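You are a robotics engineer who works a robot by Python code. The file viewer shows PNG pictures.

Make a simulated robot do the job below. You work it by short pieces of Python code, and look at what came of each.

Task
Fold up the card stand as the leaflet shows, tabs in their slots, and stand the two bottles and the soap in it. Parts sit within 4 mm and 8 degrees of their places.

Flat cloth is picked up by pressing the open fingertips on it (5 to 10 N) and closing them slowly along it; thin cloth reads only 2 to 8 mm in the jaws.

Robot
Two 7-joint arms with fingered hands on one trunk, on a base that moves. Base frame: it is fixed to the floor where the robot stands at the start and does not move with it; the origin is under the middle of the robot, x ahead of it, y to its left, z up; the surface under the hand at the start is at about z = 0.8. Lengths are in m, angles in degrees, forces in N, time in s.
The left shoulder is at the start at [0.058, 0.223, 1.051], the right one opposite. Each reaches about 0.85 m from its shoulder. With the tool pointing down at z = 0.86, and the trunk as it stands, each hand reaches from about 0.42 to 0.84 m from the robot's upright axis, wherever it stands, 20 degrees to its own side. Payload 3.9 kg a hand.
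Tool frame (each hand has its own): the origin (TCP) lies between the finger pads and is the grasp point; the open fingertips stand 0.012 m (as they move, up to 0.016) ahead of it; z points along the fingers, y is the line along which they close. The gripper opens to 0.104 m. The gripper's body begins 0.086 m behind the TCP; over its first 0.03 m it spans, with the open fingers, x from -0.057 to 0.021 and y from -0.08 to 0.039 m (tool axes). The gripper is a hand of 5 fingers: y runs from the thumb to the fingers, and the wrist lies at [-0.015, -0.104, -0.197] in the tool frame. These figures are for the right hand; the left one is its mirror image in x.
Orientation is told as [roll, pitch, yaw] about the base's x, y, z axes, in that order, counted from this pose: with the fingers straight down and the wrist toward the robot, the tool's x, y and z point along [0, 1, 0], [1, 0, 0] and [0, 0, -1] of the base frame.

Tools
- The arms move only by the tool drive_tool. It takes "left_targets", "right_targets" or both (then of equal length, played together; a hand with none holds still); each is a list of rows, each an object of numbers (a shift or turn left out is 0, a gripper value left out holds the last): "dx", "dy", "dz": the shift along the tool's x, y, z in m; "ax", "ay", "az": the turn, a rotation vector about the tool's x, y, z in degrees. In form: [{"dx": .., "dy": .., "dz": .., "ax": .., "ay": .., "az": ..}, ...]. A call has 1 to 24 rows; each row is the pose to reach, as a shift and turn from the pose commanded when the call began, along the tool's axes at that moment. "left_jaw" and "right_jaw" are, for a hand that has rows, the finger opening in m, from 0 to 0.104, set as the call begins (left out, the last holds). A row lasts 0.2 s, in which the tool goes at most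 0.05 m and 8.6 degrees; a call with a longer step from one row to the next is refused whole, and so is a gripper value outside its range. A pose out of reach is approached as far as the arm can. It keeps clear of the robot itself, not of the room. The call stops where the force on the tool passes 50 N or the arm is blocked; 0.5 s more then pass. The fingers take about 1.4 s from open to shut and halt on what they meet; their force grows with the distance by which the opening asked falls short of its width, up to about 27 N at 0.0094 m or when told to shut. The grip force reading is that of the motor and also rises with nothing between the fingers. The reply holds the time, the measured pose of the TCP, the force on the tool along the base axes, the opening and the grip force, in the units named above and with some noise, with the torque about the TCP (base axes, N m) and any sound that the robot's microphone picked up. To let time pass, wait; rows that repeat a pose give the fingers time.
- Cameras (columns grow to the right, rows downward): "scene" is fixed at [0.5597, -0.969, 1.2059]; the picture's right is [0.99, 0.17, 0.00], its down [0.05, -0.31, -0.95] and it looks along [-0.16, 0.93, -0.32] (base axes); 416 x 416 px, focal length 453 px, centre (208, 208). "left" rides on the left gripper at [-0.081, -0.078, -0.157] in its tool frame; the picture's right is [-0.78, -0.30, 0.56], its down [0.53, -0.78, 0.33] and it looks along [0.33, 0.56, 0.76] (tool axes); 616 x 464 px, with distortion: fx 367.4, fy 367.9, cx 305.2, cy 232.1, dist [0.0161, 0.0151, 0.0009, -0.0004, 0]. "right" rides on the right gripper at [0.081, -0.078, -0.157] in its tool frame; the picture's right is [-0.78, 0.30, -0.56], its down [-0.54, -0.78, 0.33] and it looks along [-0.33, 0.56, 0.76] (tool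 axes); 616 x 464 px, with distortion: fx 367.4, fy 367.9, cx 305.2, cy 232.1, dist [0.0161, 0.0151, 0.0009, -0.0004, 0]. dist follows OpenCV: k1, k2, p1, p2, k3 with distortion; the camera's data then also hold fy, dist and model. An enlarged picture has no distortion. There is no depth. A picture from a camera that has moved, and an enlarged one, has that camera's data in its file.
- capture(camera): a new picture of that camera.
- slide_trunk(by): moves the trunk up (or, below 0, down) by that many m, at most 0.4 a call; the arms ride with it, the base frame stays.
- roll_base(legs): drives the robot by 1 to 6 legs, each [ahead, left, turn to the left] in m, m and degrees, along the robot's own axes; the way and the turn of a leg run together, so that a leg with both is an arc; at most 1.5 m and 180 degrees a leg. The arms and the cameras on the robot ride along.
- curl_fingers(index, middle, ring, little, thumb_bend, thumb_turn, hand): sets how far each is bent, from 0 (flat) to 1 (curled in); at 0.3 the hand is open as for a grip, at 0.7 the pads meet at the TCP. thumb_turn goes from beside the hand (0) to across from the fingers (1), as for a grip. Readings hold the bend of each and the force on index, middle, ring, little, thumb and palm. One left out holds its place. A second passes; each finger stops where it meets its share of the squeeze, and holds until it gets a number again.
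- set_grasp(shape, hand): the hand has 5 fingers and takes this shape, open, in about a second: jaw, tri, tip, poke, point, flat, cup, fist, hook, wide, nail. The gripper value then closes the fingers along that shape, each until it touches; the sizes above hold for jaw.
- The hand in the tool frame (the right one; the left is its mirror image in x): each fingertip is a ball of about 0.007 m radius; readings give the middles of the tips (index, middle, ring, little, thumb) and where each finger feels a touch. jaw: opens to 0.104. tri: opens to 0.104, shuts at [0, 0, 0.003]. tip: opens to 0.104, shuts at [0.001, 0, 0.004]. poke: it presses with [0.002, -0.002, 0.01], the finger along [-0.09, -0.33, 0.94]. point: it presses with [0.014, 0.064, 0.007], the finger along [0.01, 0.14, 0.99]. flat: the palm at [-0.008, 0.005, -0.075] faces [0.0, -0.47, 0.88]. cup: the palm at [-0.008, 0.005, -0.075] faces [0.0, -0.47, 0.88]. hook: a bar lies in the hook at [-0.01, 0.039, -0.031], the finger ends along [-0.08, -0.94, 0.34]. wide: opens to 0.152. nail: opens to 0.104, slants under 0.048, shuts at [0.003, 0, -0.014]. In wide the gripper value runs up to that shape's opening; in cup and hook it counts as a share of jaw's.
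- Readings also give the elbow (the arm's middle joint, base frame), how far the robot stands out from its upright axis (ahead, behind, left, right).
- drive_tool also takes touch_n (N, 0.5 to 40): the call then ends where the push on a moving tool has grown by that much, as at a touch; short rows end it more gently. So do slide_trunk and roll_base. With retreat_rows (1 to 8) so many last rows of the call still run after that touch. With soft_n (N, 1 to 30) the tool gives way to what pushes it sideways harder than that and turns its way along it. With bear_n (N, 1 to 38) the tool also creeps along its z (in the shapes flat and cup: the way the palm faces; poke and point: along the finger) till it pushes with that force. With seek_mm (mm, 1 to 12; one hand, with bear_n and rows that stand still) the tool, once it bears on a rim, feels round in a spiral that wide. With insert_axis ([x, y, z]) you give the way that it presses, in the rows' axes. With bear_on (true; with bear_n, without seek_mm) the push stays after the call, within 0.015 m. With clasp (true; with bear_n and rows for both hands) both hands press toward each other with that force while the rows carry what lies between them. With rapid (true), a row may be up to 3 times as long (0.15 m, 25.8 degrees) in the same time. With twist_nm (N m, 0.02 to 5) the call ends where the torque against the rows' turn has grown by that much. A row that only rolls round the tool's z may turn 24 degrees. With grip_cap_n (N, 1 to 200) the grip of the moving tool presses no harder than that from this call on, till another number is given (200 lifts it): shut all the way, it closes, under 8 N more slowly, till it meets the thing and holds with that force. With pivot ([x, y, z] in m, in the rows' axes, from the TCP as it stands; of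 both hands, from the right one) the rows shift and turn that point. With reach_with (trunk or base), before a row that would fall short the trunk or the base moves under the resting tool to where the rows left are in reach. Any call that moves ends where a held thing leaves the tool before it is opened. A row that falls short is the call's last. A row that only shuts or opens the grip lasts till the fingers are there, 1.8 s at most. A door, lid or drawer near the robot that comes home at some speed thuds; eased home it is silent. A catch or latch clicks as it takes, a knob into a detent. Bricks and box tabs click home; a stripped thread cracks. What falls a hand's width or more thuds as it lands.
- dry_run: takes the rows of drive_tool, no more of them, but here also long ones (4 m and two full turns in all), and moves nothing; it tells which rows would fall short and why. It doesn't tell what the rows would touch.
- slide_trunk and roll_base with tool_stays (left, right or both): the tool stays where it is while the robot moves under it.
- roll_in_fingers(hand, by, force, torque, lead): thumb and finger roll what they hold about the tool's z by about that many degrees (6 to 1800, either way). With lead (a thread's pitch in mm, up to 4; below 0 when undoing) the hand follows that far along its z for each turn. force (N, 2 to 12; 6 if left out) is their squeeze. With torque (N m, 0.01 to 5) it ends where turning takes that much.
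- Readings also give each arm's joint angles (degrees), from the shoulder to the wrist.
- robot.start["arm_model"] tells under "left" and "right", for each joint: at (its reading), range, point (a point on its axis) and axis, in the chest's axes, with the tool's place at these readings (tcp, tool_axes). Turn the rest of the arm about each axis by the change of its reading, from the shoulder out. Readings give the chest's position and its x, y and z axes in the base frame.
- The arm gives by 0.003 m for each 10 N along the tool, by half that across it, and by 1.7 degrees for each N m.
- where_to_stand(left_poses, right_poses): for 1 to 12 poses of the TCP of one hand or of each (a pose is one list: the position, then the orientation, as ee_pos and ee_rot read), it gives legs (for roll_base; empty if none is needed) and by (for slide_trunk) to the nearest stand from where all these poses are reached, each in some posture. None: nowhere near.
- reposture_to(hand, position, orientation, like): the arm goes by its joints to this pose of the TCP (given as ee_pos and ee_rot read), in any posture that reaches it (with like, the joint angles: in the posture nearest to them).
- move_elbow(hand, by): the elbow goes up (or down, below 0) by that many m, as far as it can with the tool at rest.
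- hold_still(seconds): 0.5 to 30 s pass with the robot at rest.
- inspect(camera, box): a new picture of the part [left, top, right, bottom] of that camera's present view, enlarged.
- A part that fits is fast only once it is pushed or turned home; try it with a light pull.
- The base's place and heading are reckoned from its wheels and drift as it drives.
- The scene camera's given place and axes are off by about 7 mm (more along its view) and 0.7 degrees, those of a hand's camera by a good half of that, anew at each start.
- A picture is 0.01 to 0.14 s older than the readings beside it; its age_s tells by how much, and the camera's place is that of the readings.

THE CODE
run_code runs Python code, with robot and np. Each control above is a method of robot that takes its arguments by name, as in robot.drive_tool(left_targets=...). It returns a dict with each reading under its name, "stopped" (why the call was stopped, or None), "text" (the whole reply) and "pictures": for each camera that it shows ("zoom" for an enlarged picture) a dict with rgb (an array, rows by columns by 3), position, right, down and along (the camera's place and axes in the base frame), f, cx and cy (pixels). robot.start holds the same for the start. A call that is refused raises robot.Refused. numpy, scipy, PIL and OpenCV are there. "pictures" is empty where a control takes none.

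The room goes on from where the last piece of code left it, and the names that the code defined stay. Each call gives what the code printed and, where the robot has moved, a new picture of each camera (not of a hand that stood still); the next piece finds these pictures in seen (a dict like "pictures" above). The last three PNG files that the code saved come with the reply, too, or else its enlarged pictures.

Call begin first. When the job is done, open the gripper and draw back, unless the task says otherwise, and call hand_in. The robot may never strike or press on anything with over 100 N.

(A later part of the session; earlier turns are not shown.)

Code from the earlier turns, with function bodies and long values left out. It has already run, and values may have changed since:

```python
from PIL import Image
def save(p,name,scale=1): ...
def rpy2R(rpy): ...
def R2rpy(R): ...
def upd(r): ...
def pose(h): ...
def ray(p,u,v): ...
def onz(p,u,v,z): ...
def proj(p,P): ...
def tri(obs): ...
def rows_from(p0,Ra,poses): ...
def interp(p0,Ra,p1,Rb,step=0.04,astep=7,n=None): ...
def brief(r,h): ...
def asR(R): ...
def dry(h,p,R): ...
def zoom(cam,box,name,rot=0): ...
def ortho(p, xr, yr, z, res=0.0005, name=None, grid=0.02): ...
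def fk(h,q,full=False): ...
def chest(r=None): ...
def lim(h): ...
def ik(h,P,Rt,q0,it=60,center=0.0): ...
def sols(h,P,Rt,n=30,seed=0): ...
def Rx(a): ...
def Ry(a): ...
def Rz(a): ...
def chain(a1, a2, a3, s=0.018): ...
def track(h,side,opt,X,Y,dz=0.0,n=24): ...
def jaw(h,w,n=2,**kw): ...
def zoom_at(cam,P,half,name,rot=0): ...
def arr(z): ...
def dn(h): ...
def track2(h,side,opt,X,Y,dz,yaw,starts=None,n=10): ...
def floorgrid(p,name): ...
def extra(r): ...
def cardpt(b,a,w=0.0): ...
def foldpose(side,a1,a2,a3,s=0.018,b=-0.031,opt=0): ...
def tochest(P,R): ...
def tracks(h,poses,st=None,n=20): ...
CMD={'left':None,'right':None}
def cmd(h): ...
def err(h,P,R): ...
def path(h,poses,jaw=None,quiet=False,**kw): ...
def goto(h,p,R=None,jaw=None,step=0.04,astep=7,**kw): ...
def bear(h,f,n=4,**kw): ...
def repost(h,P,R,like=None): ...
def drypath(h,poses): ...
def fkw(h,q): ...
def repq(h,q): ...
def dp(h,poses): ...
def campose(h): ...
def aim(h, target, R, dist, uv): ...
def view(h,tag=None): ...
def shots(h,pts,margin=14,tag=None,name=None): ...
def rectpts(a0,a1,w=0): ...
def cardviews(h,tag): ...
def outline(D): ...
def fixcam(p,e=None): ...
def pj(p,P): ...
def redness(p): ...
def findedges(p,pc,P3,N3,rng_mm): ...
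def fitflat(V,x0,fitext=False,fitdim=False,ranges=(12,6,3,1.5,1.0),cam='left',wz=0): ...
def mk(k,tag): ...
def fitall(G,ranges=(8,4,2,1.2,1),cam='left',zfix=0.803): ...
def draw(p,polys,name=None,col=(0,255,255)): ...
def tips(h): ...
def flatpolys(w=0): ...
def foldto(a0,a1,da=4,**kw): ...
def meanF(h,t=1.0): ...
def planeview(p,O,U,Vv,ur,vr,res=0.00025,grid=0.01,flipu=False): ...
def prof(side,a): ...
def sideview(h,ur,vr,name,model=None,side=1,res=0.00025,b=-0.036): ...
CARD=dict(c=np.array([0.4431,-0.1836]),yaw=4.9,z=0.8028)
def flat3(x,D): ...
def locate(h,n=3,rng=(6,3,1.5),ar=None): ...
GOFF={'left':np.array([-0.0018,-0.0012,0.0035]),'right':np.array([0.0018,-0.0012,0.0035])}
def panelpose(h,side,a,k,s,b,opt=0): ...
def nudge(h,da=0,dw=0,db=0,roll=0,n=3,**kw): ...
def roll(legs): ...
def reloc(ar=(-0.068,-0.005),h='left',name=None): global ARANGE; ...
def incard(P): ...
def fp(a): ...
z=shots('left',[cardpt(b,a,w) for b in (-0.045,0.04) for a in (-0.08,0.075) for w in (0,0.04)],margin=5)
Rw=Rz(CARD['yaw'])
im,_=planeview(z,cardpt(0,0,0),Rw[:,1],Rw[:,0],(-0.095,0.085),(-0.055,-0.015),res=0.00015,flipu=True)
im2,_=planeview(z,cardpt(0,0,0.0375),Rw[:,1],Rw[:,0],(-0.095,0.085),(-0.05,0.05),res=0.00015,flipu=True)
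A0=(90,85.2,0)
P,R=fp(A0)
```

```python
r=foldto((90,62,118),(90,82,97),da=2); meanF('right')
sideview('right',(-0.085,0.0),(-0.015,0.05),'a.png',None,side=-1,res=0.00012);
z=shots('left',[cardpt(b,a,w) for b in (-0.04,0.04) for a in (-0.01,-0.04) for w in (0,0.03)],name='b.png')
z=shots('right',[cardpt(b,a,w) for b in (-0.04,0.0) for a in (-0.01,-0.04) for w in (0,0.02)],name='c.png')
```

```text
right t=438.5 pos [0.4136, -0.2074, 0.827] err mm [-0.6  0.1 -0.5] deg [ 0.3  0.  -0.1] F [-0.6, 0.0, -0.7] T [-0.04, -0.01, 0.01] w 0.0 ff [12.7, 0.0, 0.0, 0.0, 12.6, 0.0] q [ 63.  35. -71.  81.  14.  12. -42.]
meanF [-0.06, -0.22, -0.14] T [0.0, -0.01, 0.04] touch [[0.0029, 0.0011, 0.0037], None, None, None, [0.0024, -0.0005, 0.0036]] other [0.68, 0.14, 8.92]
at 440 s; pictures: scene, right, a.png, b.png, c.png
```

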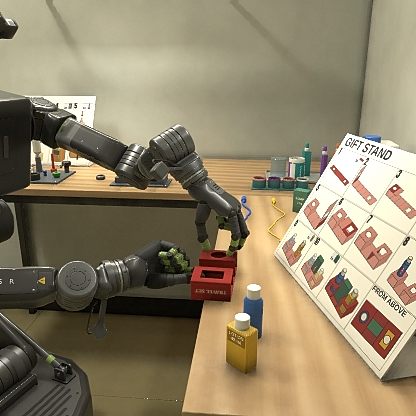

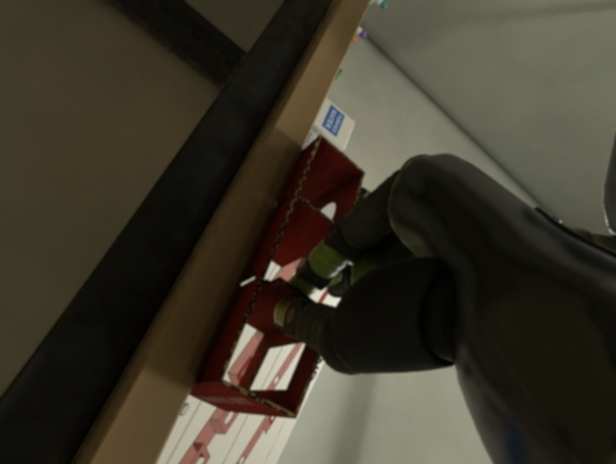

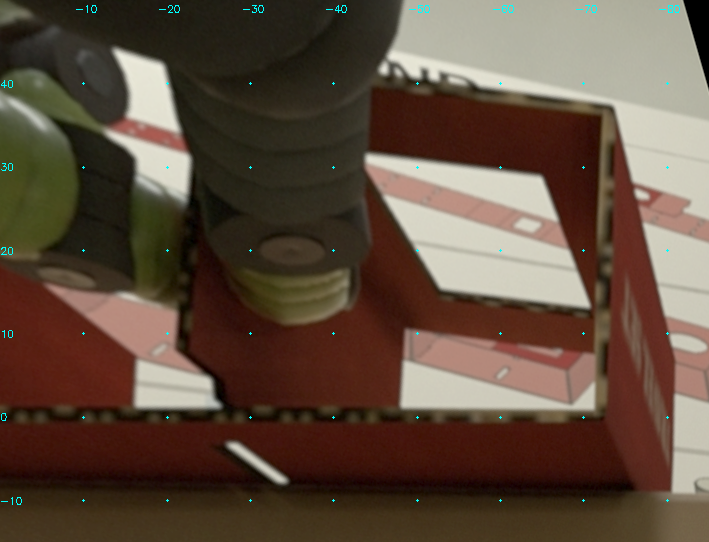

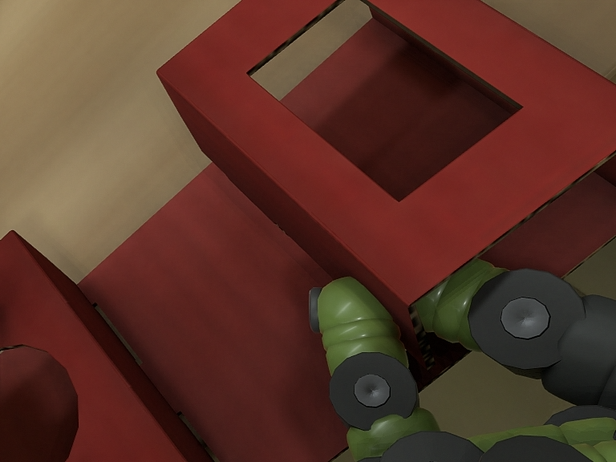

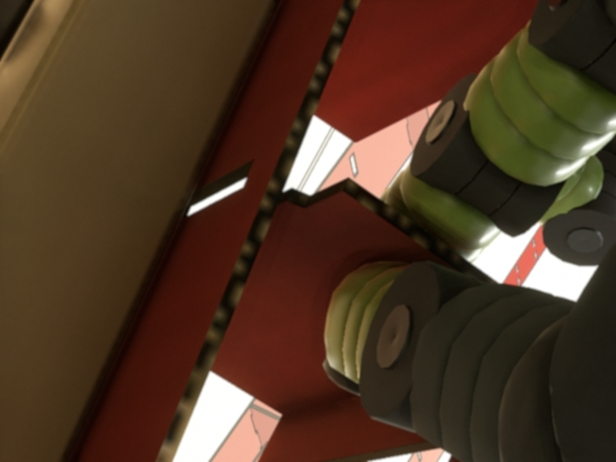

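```python
r=nudge('right',da=-0.0013,dw=-0.0035,roll=-4,n=5); meanF('right')
sideview('right',(-0.085,0.0),(-0.015,0.05),'a.png',None,side=-1,res=0.00012);
z=shots('right',[cardpt(b,a,w) for b in (-0.04,0.0) for a in (-0.01,-0.04) for w in (0,0.02)],name='c.png')
```

```text
right t=440.8 pos [0.4147, -0.2073, 0.8244] err mm [0.5 1.3 0.4] deg [ 0.1 -0.1 -0.1] F [-0.5, 0.0, -0.4] T [0.01, 0.0, -0.02] w 0.0 ff [12.6, 0.0, 0.1, 0.1, 12.9, 0.0] q [ 64.  35. -73.  82.  12.  11. -43.]
meanF [-0.72, -0.16, 0.03] T [0.0, 0.03, 0.02] touch [[0.003, 0.0007, 0.0039], None, None, None, [0.0021, -0.0012, 0.0027]] other [-0.21, 0.57, 8.75]
at 442 s; pictures: scene, right, a.png, c.png
```

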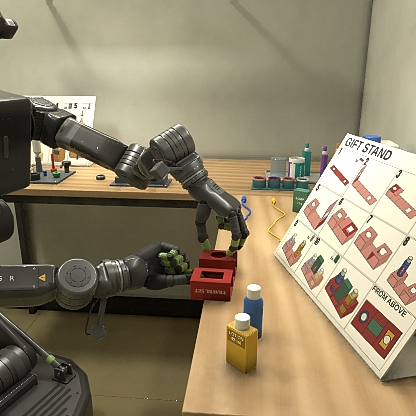

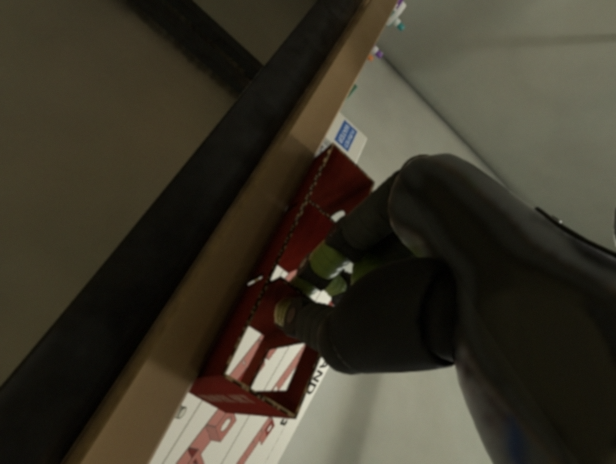

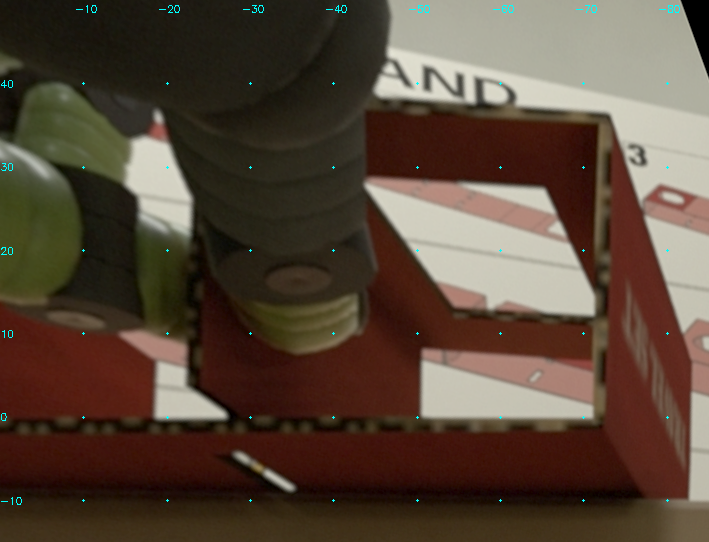

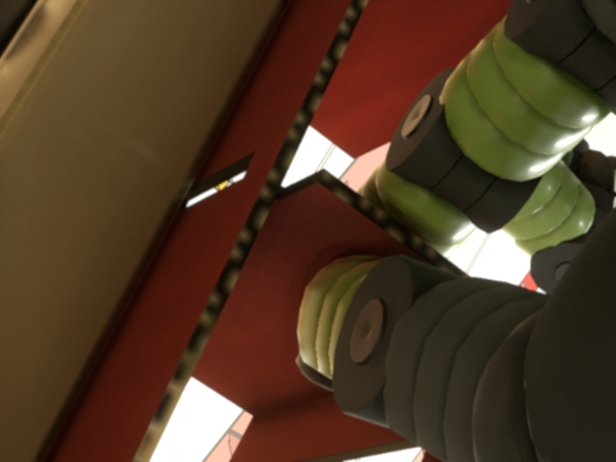

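```python
r=nudge('right',da=-0.0006,dw=-0.001,roll=-1,n=2)
r=nudge('right',dw=-0.0025,n=5,touch_n=4); meanF('right')
sideview('right',(-0.085,0.0),(-0.015,0.05),'a.png',None,side=-1,res=0.00012);
r=nudge('right',dw=-0.0018,n=4,touch_n=4); meanF('right')
sideview('right',(-0.085,0.0),(-0.015,0.05),'b.png',None,side=-1,res=0.00012);
```

```text
right t=442.7 pos [0.4147, -0.2098, 0.8222] err mm [ 0.5 -0.6 -0.8] deg [0.1 0.2 0.1] F [1.2, 1.1, -0.2] T [0.04, 0.01, 0.01] w 0.0 ff [13.7, 0.1, 0.0, 0.1, 13.0, 0.1] q [ 66.  36. -74.  82.  12.  10. -42.]
right t=444.1 pos [0.4147, -0.2081, 0.8231] err mm [0.5 1.1 2.6] deg [0.1 0.1 0. ] F [-1.0, -0.3, 2.2] T [-0.06, 0.01, 0.02] w 0.0 ff [13.0, 0.0, 0.1, 0.0, 13.7, 0.0] q [ 65.  36. -74.  82.  12.  11. -42.]
meanF [0.05, -0.41, 2.57] T [-0.01, 0.0, 0.05] touch [[0.0028, 0.0007, 0.0042], None, None, None, [0.0012, -0.0011, 0.0026]] other [0.34, 0.17, 9.51] 
right t=446.2 pos [0.4147, -0.2086, 0.8221] err mm [0.5 0.6 3.4] deg [ 0.2 -0.1  0.1] F [0.4, 0.0, 5.9] T [0.01, 0.02, 0.0] w 0.0 ff [12.6, 0.0, 0.0, 0.1, 13.5, 0.0] q [ 65.  36. -74.  82.  12.  11. -42.]
meanF [0.09, -0.58, 5.36] T [0.04, -0.02, 0.04] touch [[0.0022, 0.0004, 0.0046], None, None, None, [0.0012, -0.0008, 0.0035]] other [0.43, -0.11, 8.89]
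at 447 s; pictures: scene, a.png, b.png
```

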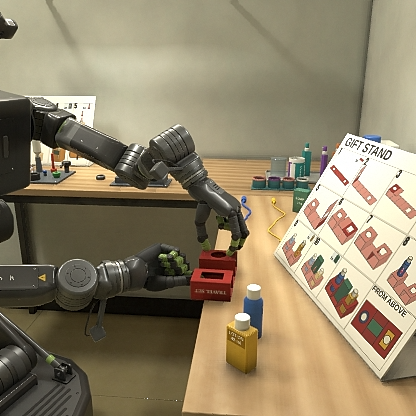

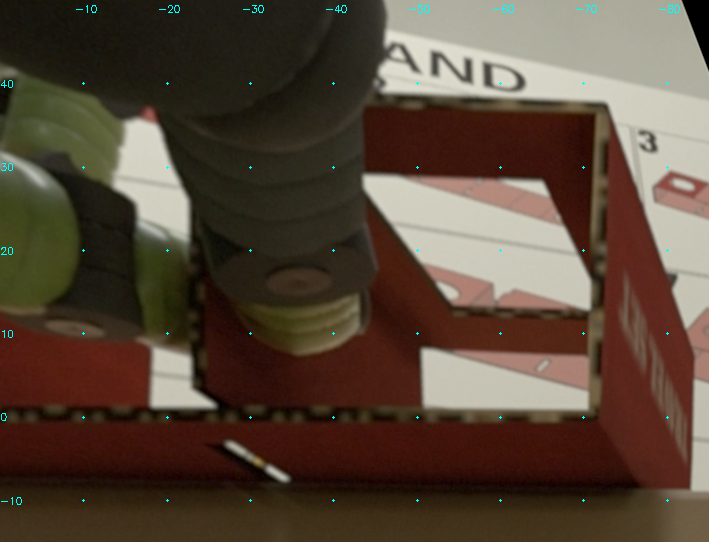

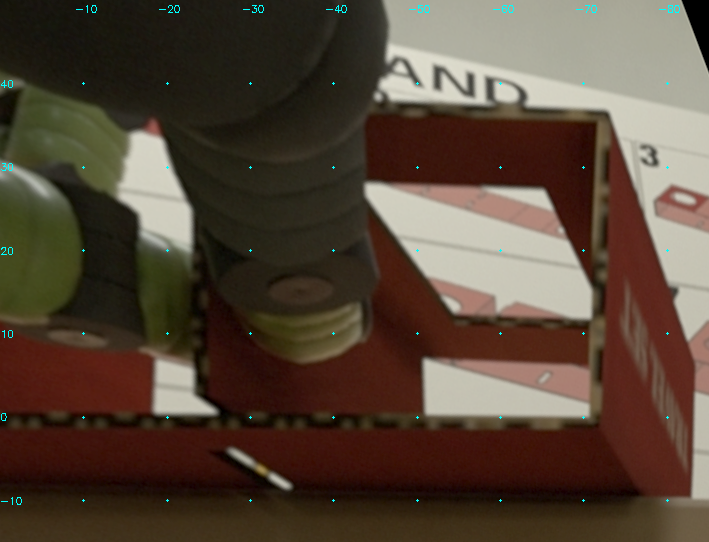

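```python
r=nudge('right',dw=0.0048,n=4); meanF('right',0.5)
r=nudge('right',da=0.0007,roll=1,n=2)
sideview('right',(-0.085,0.0),(-0.015,0.05),'a.png',None,side=-1,res=0.00012);
r=nudge('right',dw=-0.0035,n=6,touch_n=4); meanF('right')
sideview('right',(-0.085,0.0),(-0.015,0.05),'b.png',None,side=-1,res=0.00012);
z=shots('left',[cardpt(b,a,w) for b in (-0.04,0.04) for a in (-0.015,-0.03) for w in (0,0.005)],name='c.png')
```

```text
right t=448.3 pos [0.4138, -0.2085, 0.8228] err mm [-0.4  0.7 -0.7] deg [0.1 0.2 0. ] F [0.4, 0.0, -1.1] T [-0.01, -0.03, 0.04] w 0.0 ff [13.1, 0.0, 0.1, 0.0, 13.2, 0.0] q [ 66.  36. -74.  82.  12.  10. -42.]
meanF [0.14, 0.16, -0.09] T [0.02, -0.02, -0.01] touch [[0.0031, 0.0005, 0.0045], None, None, None, [0.0028, -0.001, 0.0027]] other [0.16, -0.41, 9.15] 
right t=449.8 pos [0.4159, -0.2083, 0.8233] err mm [ 1.7  0.2 -0.2] deg [ 0.  -0.2 -0. ] F [-0.6, 0.2, -0.2] T [0.02, 0.01, -0.02] w 0.0 ff [13.3, 0.0, 0.1, 0.0, 13.3, 0.0] q [ 65.  35. -74.  82.  12.  11. -42.]
  >> heard: click, click
right t=451.4 pos [0.4145, -0.2068, 0.8198] err mm [ 0.3  1.7 -0.2] deg [ 0.  -0.3 -0. ] F [-1.1, 0.1, 2.8] T [-0.03, 0.01, 0.03] w 0.0 ff [13.0, 0.0, 0.0, 0.0, 13.7, 0.1] q [ 64.  35. -73.  81.  12.  11. -43.]
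meanF [-0.14, -0.76, 2.09] T [0.04, 0.01, 0.0] touch [[0.0029, 0.0009, 0.0045], None, None, None, [0.0007, -0.001, 0.0032]] other [0.52, 0.3, 9.39]
at 452 s; pictures: scene, a.png, b.png, c.png
```

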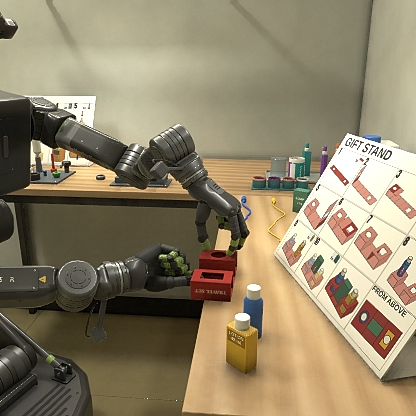

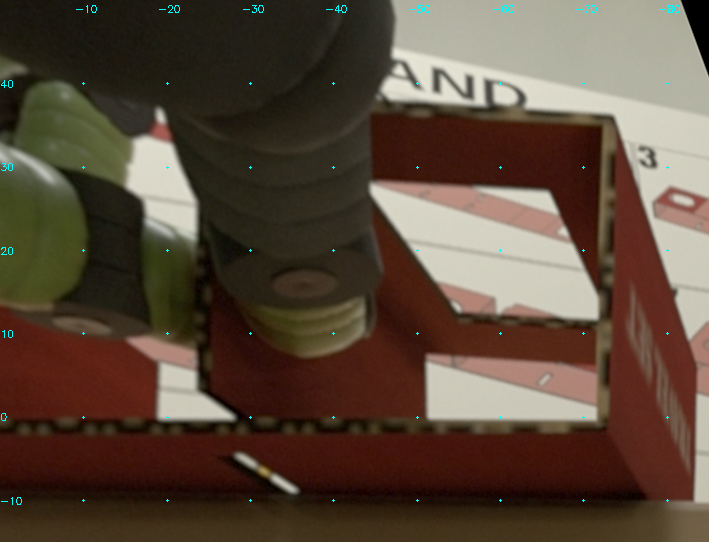

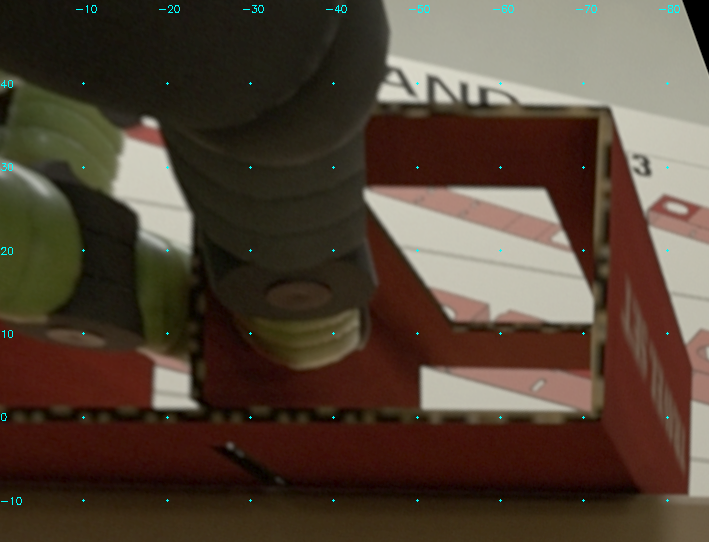

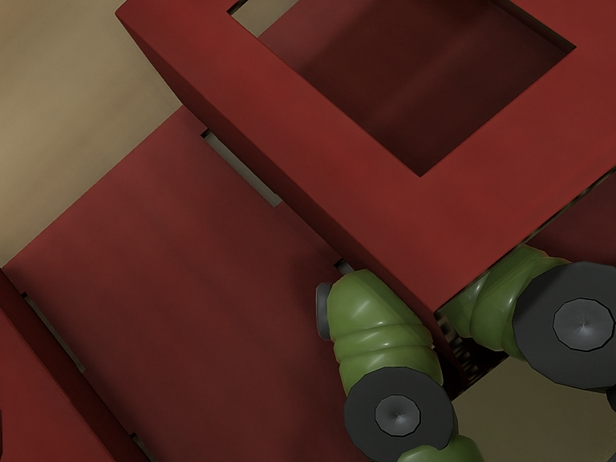

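```python
r=nudge('right',dw=0.003,n=4); meanF('right')
sideview('right',(-0.085,0.0),(-0.015,0.05),'a.png',None,side=-1,res=0.00012);
r=nudge('right',dw=-0.0022,n=3); meanF('right',0.5)
p0,Ra=pose('left'); CMD['left']=None
r=goto('left',p0+[0,0,0.02],Ra,step=0.004)
r=goto('left',p0+[0.0,0.02,0.09],Ra)
r=nudge('right',db=0.022,dw=0.0005,n=8,touch_n=5); meanF('right',0.5)
r=nudge('right',db=0.022,n=8,touch_n=5); meanF('right',0.5)
```

```text
right t=453.5 pos [0.4139, -0.2084, 0.8218] err mm [-0.3  0.1 -1.2] deg [ 0.  0. -0.] F [-0.2, -0.6, -2.7] T [-0.03, 0.02, 0.04] w 0.0 ff [12.6, 0.0, 0.0, 0.1, 13.1, 0.1] q [ 65.  36. -74.  82.  12.  11. -42.]
meanF [-0.19, -0.54, -1.42] T [0.01, 0.01, 0.02] touch [[0.0027, 0.0004, 0.0041], None, None, None, [0.0013, -0.0012, 0.0034]] other [0.26, 0.26, 9.15] 
right t=455.3 pos [0.415, -0.2083, 0.8218] err mm [0.8 0.2 1. ] deg [ 0.2 -0.1 -0. ] F [0.1, -1.1, 0.4] T [0.03, -0.01, 0.0] w 0.0 ff [12.6, 0.0, 0.1, 0.0, 13.4, 0.1] q [ 64.  35. -74.  82.  12.  11. -42.]
meanF [-0.67, -0.8, -0.1] T [0.08, 0.01, 0.03] touch [[0.0014, 0.0013, 0.0041], None, None, None, [0.0008, -0.0007, 0.0038]] other [-0.02, 0.34, 9.17] 
left t=457.6 pos [0.4398, -0.1295, 0.8662] err mm [-1.  -0.5 -3.7] deg [0.3 0.2 0. ] F [0.2, 0.0, 0.5] T [-0.01, -0.01, 0.0] w 0.036 ff [0.0, 0.0, 0.1, 0.0, 0.0, 0.2] q [ 80.   5. -50.  66.  26. -88.  45.]
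left t=458.5 pos [0.4406, -0.1096, 0.9351] err mm [-0.2 -0.6 -4.8] deg [0.2 0.3 0. ] F [0.8, 0.5, 0.0] T [0.02, 0.03, 0.02] w 0.036 ff [0.0, 0.1, 0.0, 0.0, 0.0, 0.0] q [ 85.   6. -46.  68.  28. -95.  42.]
  >> heard: click, click
right t=460.5 pos [0.436, -0.2086, 0.8199] err mm [-0.2 -0.6 -1.4] deg [-0.1 -0.1  0.1] F [-0.9, 0.0, 0.1] T [0.02, 0.02, 0.05] w 0.0 ff [13.7, 0.0, 0.0, 0.1, 13.6, 0.1] q [ 67.  32. -75.  76.  12.  13. -41.]
meanF [0.37, 0.11, -0.1] T [0.02, 0.01, 0.01] touch [[0.0016, 0.001, 0.0045], None, None, None, [0.0006, -0.0008, 0.0038]] other [-0.11, -0.28, -0.21] 
right t=463.1 pos [0.4586, -0.2082, 0.8219] err mm [ 0.4 -0.7  0.6] deg [-0.1 -0.1  0.1] F [0.6, -0.4, -0.1] T [0.02, -0.01, 0.01] w 0.0 ff [13.5, 0.0, 0.0, 0.0, 13.6, 0.2] q [ 70.  29. -77.  69.  12.  16. -39.]
meanF [-0.37, -0.14, -0.01] T [-0.01, -0.03, 0.03] touch [[0.0021, 0.0011, 0.0046], None, None, None, [0.0003, -0.0009, 0.0027]] other [-0.24, -0.29, 0.07]
at 464 s; pictures: scene, right, left, a.png
```

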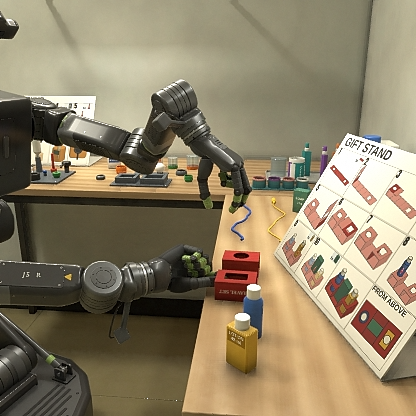

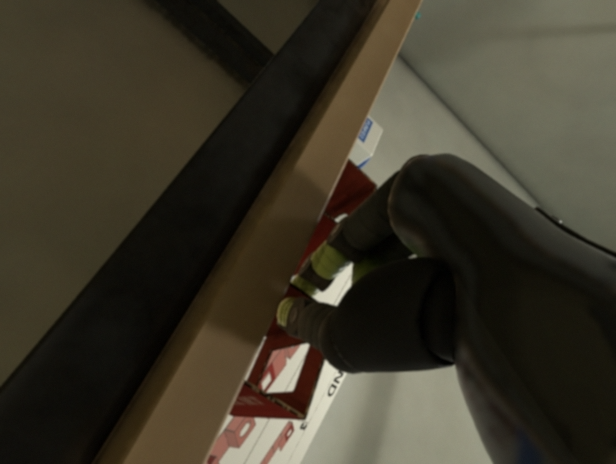

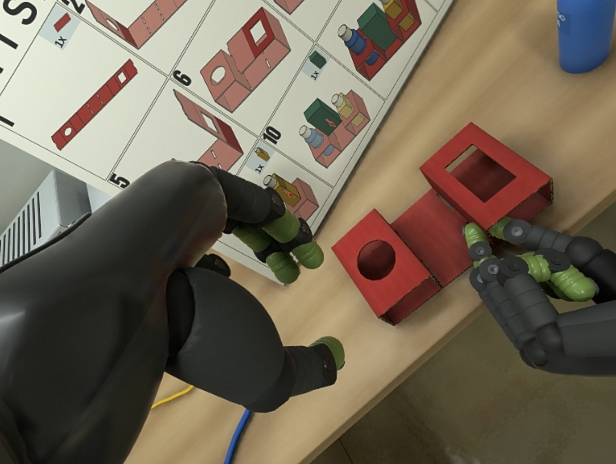

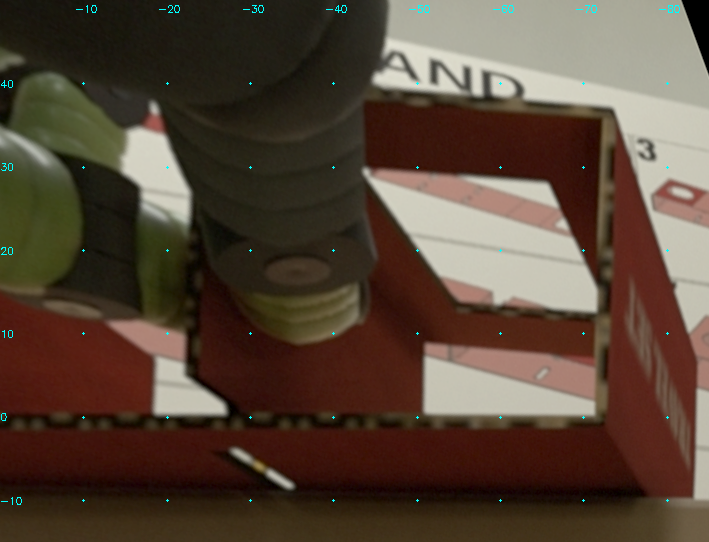

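```python
CARD['c']=CARD['c']+(Rz(CARD['yaw'])@[0.044,0,0])[:2]
r=nudge('right',dw=-0.003,n=6,touch_n=3); meanF('right')
z=shots('left',[cardpt(b,a,w) for b in (-0.04,0.04) for a in (-0.075,0.075) for w in (0,0.036)],name='a.png')
```

```text
right t=465.0 pos [0.4582, -0.2064, 0.8197] err mm [-0.   1.1  1.4] deg [ 0.1 -0.2  0.1] F [0.7, 0.2, 4.3] T [0.07, 0.04, 0.02] w 0.0 ff [13.6, 0.1, 0.0, 0.0, 13.0, 0.0] q [ 69.  29. -77.  69.  11.  16. -39.]
meanF [0.27, 0.5, 2.74] T [0.04, -0.03, 0.0] touch [[0.0021, 0.0014, 0.0044], None, None, None, [0.0002, 0.0002, 0.0034]] other [0.09, -0.31, -0.09]
at 466 s; pictures: scene, a.png
```

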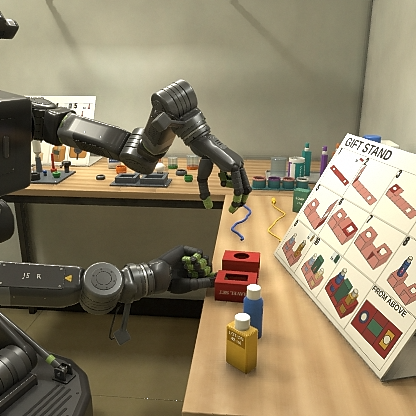

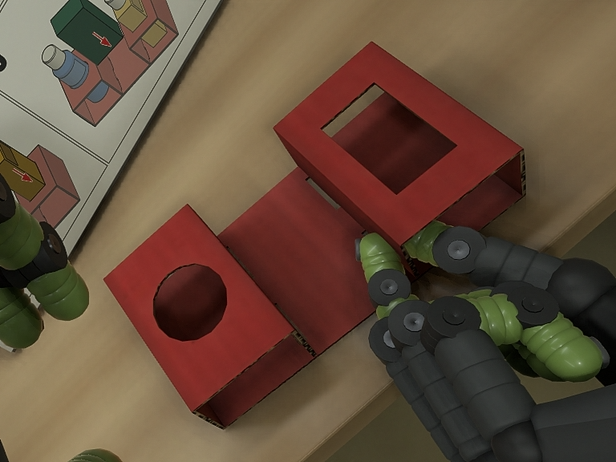

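```python
r=nudge('right',dw=0.001,n=2)
r=jaw('right',0.012,n=3); print(extra(r))
p0,Ra=cmd('right')
r=goto('right',p0+Ra@[0,0,-0.03]+[0,0,0.002],Ra,step=0.005)
r=goto('right',p0+Ra@[0,0,-0.09]+[0,0,0.03],Ra,step=0.015)
r=goto('right',p0+Ra@[0,0,-0.09]+[0,0.0,0.07],Rz(CARD['yaw'])@Rx(-95)@rpy2R([0,-90,0]),step=0.015)
upd(robot.hold_still(seconds=1))
sideview('right',(-0.085,0.085),(-0.012,0.05),'a.png',None,side=-1,res=0.00012);
z=shots('left',[cardpt(b,a,w) for b in (-0.04,0.04) for a in (-0.075,0.075) for w in (0,0.036)],name='b.png')
```

```text
right t=466.5 pos [0.4582, -0.2064, 0.8197] err mm [-0.   1.1  0.4] deg [ 0.1 -0.2  0.1] F [-0.7, -0.2, 2.4] T [0.03, 0.01, -0.02] w 0.0 ff [13.6, 0.0, 0.0, 0.1, 13.0, 0.1] q [ 70.  29. -77.  68.  11.  17. -39.]

right t=470.3 pos [0.4282, -0.2074, 0.8211] err mm [-0.   0.8 -0.2] deg [-0.   0.  -0.1] F [0.2, 0.3, -0.7] T [-0.04, -0.03, 0.01] w 0.0106 ff [0.0, 0.0, 0.0, 0.0, 0.1, 0.0] q [ 66.  34. -74.  78.  11.  12. -41.]
right t=471.9 pos [0.3684, -0.2101, 0.8493] err mm [ 0.2 -0.5  0. ] deg [ 0.  -0.1 -0.1] F [0.1, 0.5, 0.4] T [0.0, -0.02, -0.02] w 0.0106 ff [0.0, 0.0, 0.1, 0.1, 0.0, 0.0] q [ 61.  43. -70.  96.  11.   4. -41.]
right t=472.8 pos [0.3677, -0.2089, 0.8889] err mm [-0.5  0.7 -0.4] deg [-0.   0.1 -0.1] F [-0.7, -0.3, -0.3] T [0.03, -0.01, -0.03] w 0.0106 ff [0.0, 0.0, 0.1, 0.0, 0.1, 0.0] q [ 70.  45. -75. 100.  13.  -0. -38.]
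at 474 s; pictures: scene, right, a.png, b.png
```

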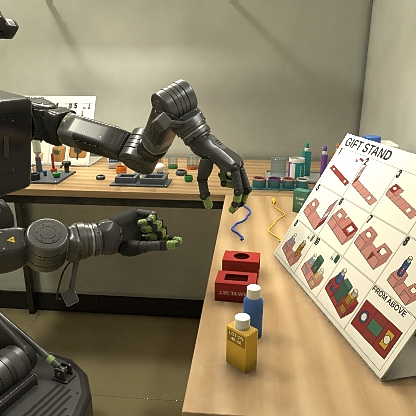

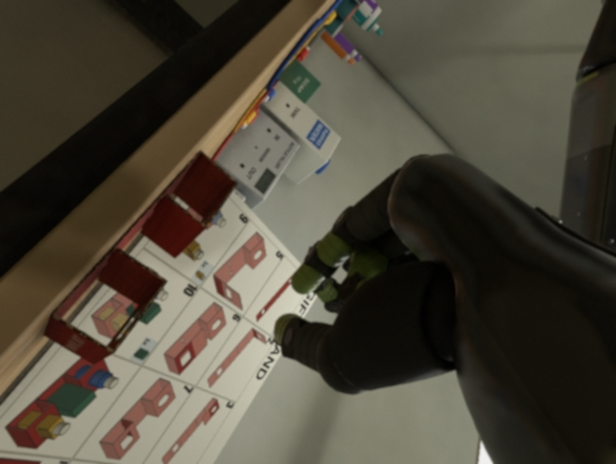

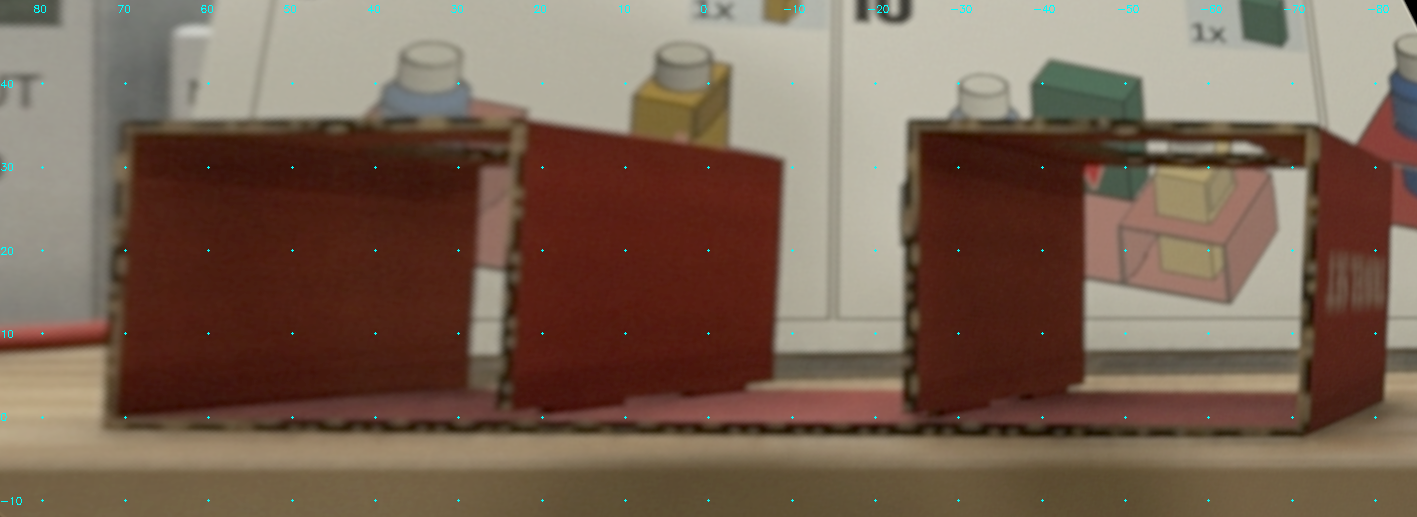

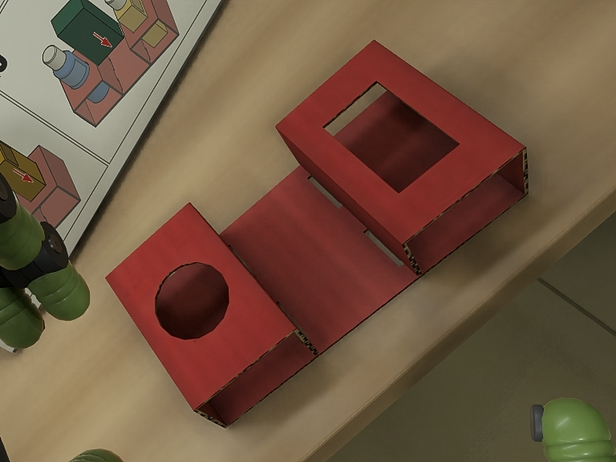

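```python
r=goto('right',[0.28,-0.36,0.96],Rz(0)@Rx(-30)@rpy2R([0,-70,0]))
r=upd(robot.set_grasp(shape='jaw',hand='left'))
r=goto('left',[0.45,-0.10,1.0],[0,-25,-35]); upd(robot.hold_still(seconds=0.5))
p=robot.capture(camera='left')['pictures']['left']; save(p,'a.png')
```

```text
right t=476.4 pos [0.2817, -0.3595, 0.9605] err mm [1.7 0.5 0.5] deg [ 0.1 -0.1 -0.1] F [-0.3, 1.5, -0.5] T [0.01, 0.01, -0.02] w 0.0106 ff [0.0, 0.1, 0.0, 0.0, 0.0, 0.1] q [ 22.  37.  -7. 120.  32. -16. -19.]
left t=478.8 pos [0.4501, -0.101, 0.9944] err mm [ 0.1 -1.  -5.6] deg [0.6 0.3 0.3] F [-0.5, -0.6, 0.3] T [0.02, 0.02, 0.0] w 0.1017 ff [0.0, 0.1, 0.1, 0.1, 0.1, 0.0] q [ 79.  20. -42.  88.  35. -72.  25.]
at 479 s; pictures: scene, right, left, a.png
```

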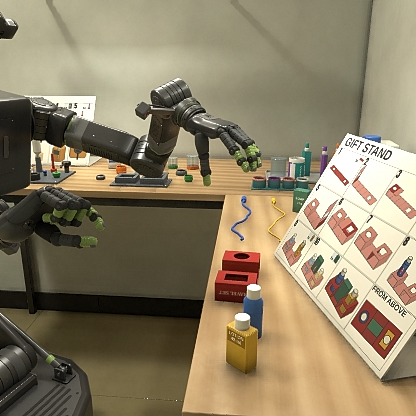

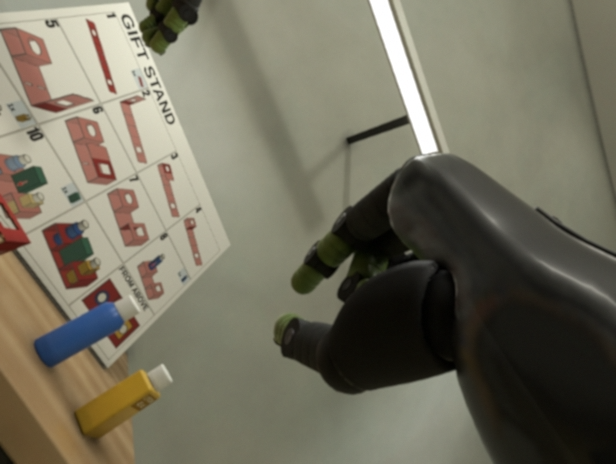

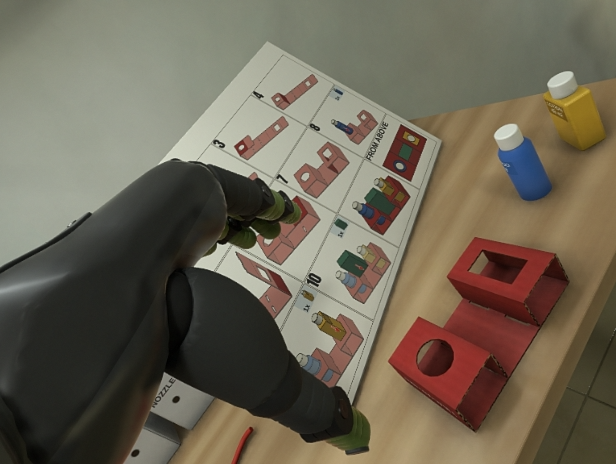

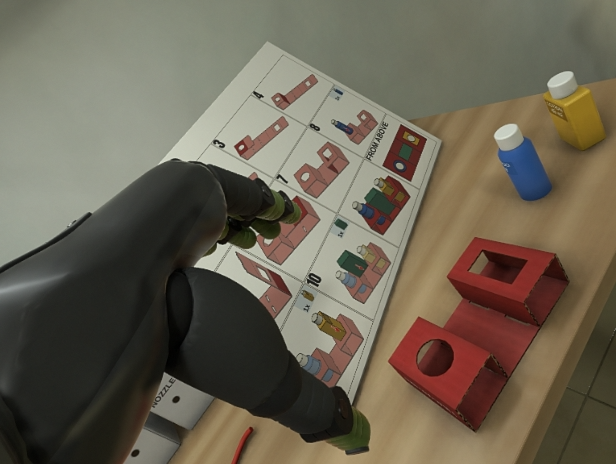

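```python
a=arr(zoom('left',[335,160,437,240],'t.png')); b=arr(zoom('left',[315,225,417,305],'t.png')); c=arr(zoom('left',[345,115,447,190],'t.png')); d=arr(zoom('left',[305,85,407,160],'t.png'))
Image.fromarray(np.vstack([np.hstack([np.rot90(a,-1),np.rot90(b,-1)]),np.hstack([np.rot90(c,-1),np.rot90(d,-1)])])).save('a.png')
ZB1=dict(zoom('left',[470,65,616,210],'b.png'),cam='left')
ZS=dict(zoom('scene',[205,270,305,380],'c.png'),cam='scene')
```

```text
at 479 s; pictures: a.png, b.png, c.png
```

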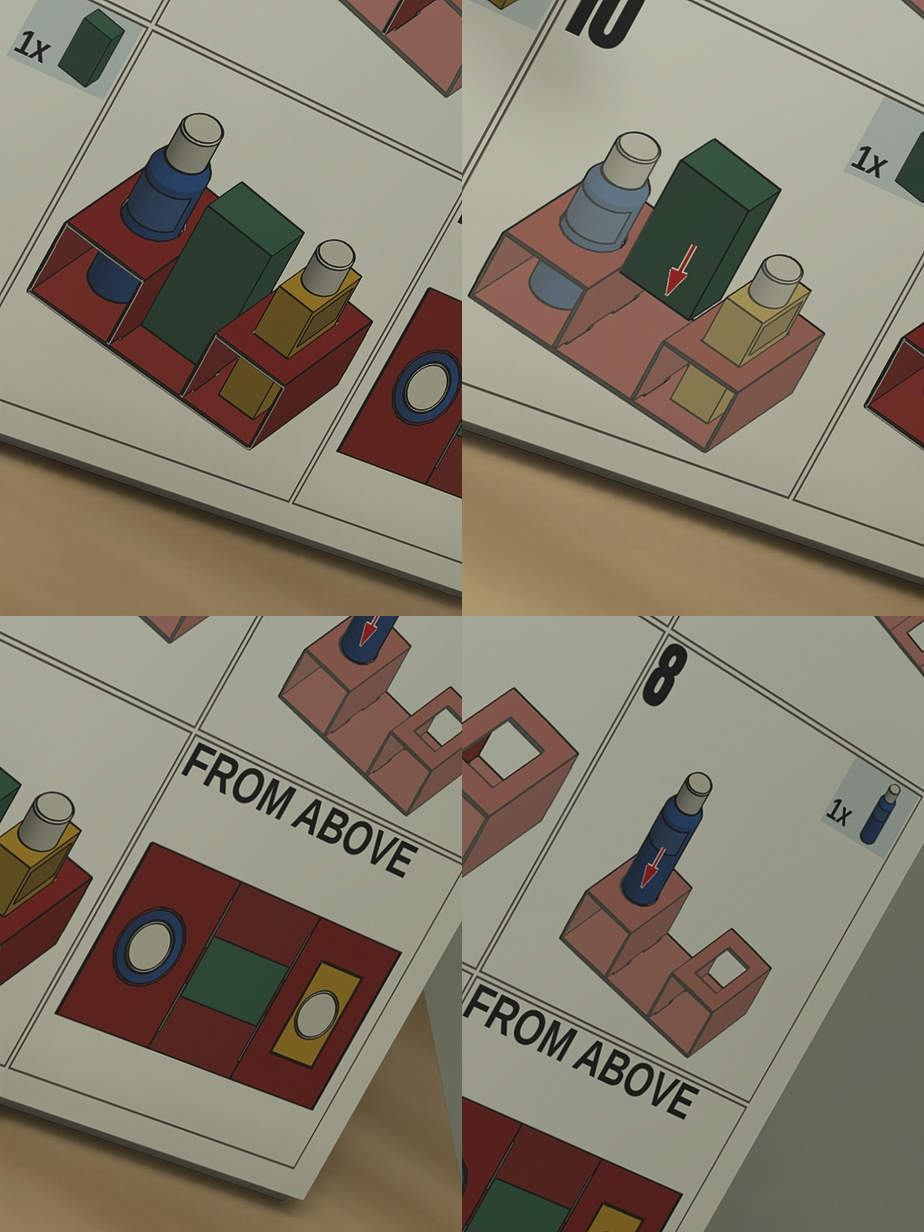

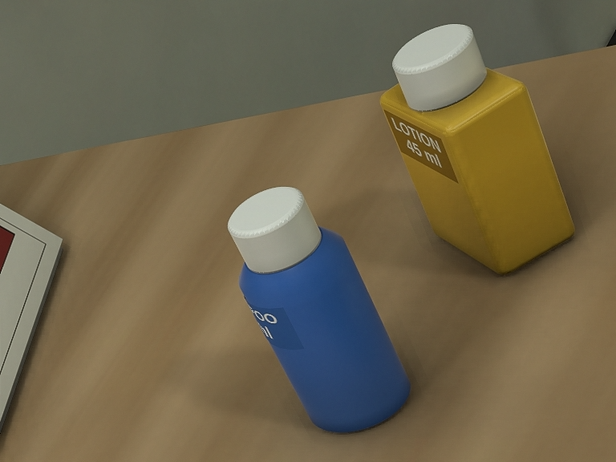

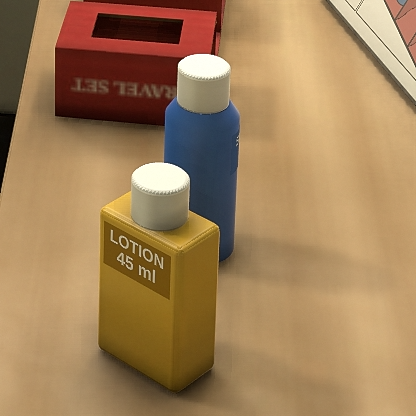

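```python
CMD['left']=None
r=goto('left',[0.29,0.10,1.05],[0,-10,-40])
r=goto('right',[0.20,-0.38,1.03],[0,-20,-15])
r=roll([[0,0,14.5],[0.19,-0.07,0]])
print(r['left_joint angles'],r['right_joint angles'])
```

```text
left t=481.9 pos [0.2893, 0.1013, 1.0502] err mm [-0.7  1.3  0.2] deg [-0.1 -0.1  0.1] F [0.3, 0.1, -0.2] T [0.0, 0.03, 0.0] w 0.1017 ff [0.0, 0.0, 0.0, 0.0, 0.1, 0.0] q [  79.   49.  -25.  119.   74. -100.   27.]
right t=484.8 pos [0.1995, -0.3807, 1.029] err mm [-0.5 -0.7 -1. ] deg [-0.   0.2 -0. ] F [-0.5, -0.1, 0.2] T [-0.01, 0.03, 0.02] w 0.0106 ff [0.0, 0.1, 0.0, 0.1, 0.1, 0.0] q [  62.   30.   -5.  126.   32. -115.   23.]
None  [-0.0357, -0.0626, 0.0] [0.442, 0.1571, 1.0497] [0.1, -10.1, -25.3] [0.4765, -0.3316, 1.0304] [0.0, -20.0, -0.4]
[79.7, 49.4, -25.9, 118.8, 73.9, -98.9, 27.0] [62.4, 29.7, -4.9, 126.4, 32.0, -115.3, 23.2]
at 488 s; pictures: scene, right, left
```

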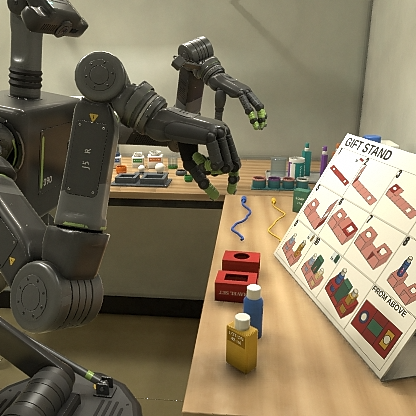

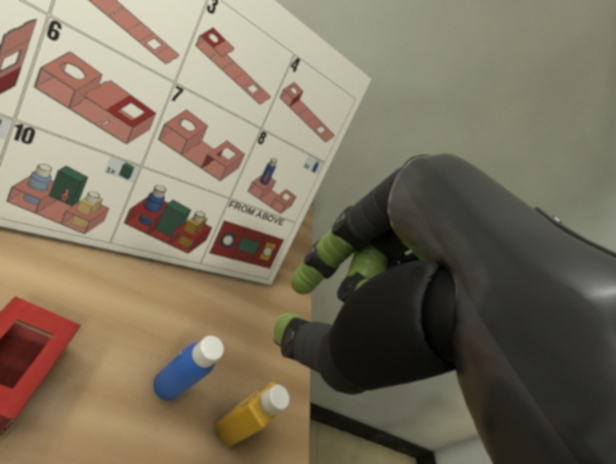

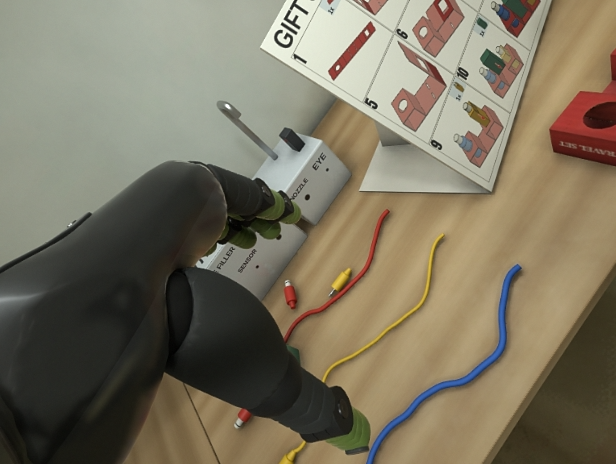

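```python
try: r=repost('right',[0.46,-0.36,1.05],[0,0,15],like=[110,55,-65,115,85,-88,40])
except robot.Refused as ex: print(ex)
r=goto('left',[0.47,-0.04,1.0],[0,-5,-45]); upd(robot.hold_still(seconds=0.5))
BL=np.array([0.527,-0.348,0.8]); YL=np.array([0.52,-0.43,0.8])
def boxpts(c,r,h): return [np.array(c)+[x,y,z] for x in (-r,r) for y in (-r,r) for z in (0,h)]
ZL=shots('left',boxpts(BL,0.025,0.1)+boxpts(YL,0.03,0.09),name='a.png')
ZR=shots('right',boxpts(BL,0.025,0.1)+boxpts(YL,0.03,0.09),name='b.png')
ZC=shots('left',[cardpt(b,a,w) for b in (-0.045,0.045) for a in (-0.08,0.08) for w in (0,0.036)],name='c.png')
```

```text
right  [0.4611, -0.3616, 1.0495] [105.  65. -60. 107.  86. -90.  27.] (array([ 0.0011, -0.0016, -0.0005]), array([ 0.3157, -0.0189,  0.0003]))
left t=492.2 pos [0.4687, -0.0394, 1.0009] err mm [-1.3  0.6  0.9] deg [-0.2 -0.1  0.2] F [-0.3, -0.9, -0.2] T [-0.01, -0.03, 0.0] w 0.1017 ff [0.1, 0.0, 0.0, 0.0, 0.0, 0.0] q [ 84.  23. -44. 107.  65. -94.  23.]
at 493 s; pictures: scene, right, left, a.png, b.png, c.png
```

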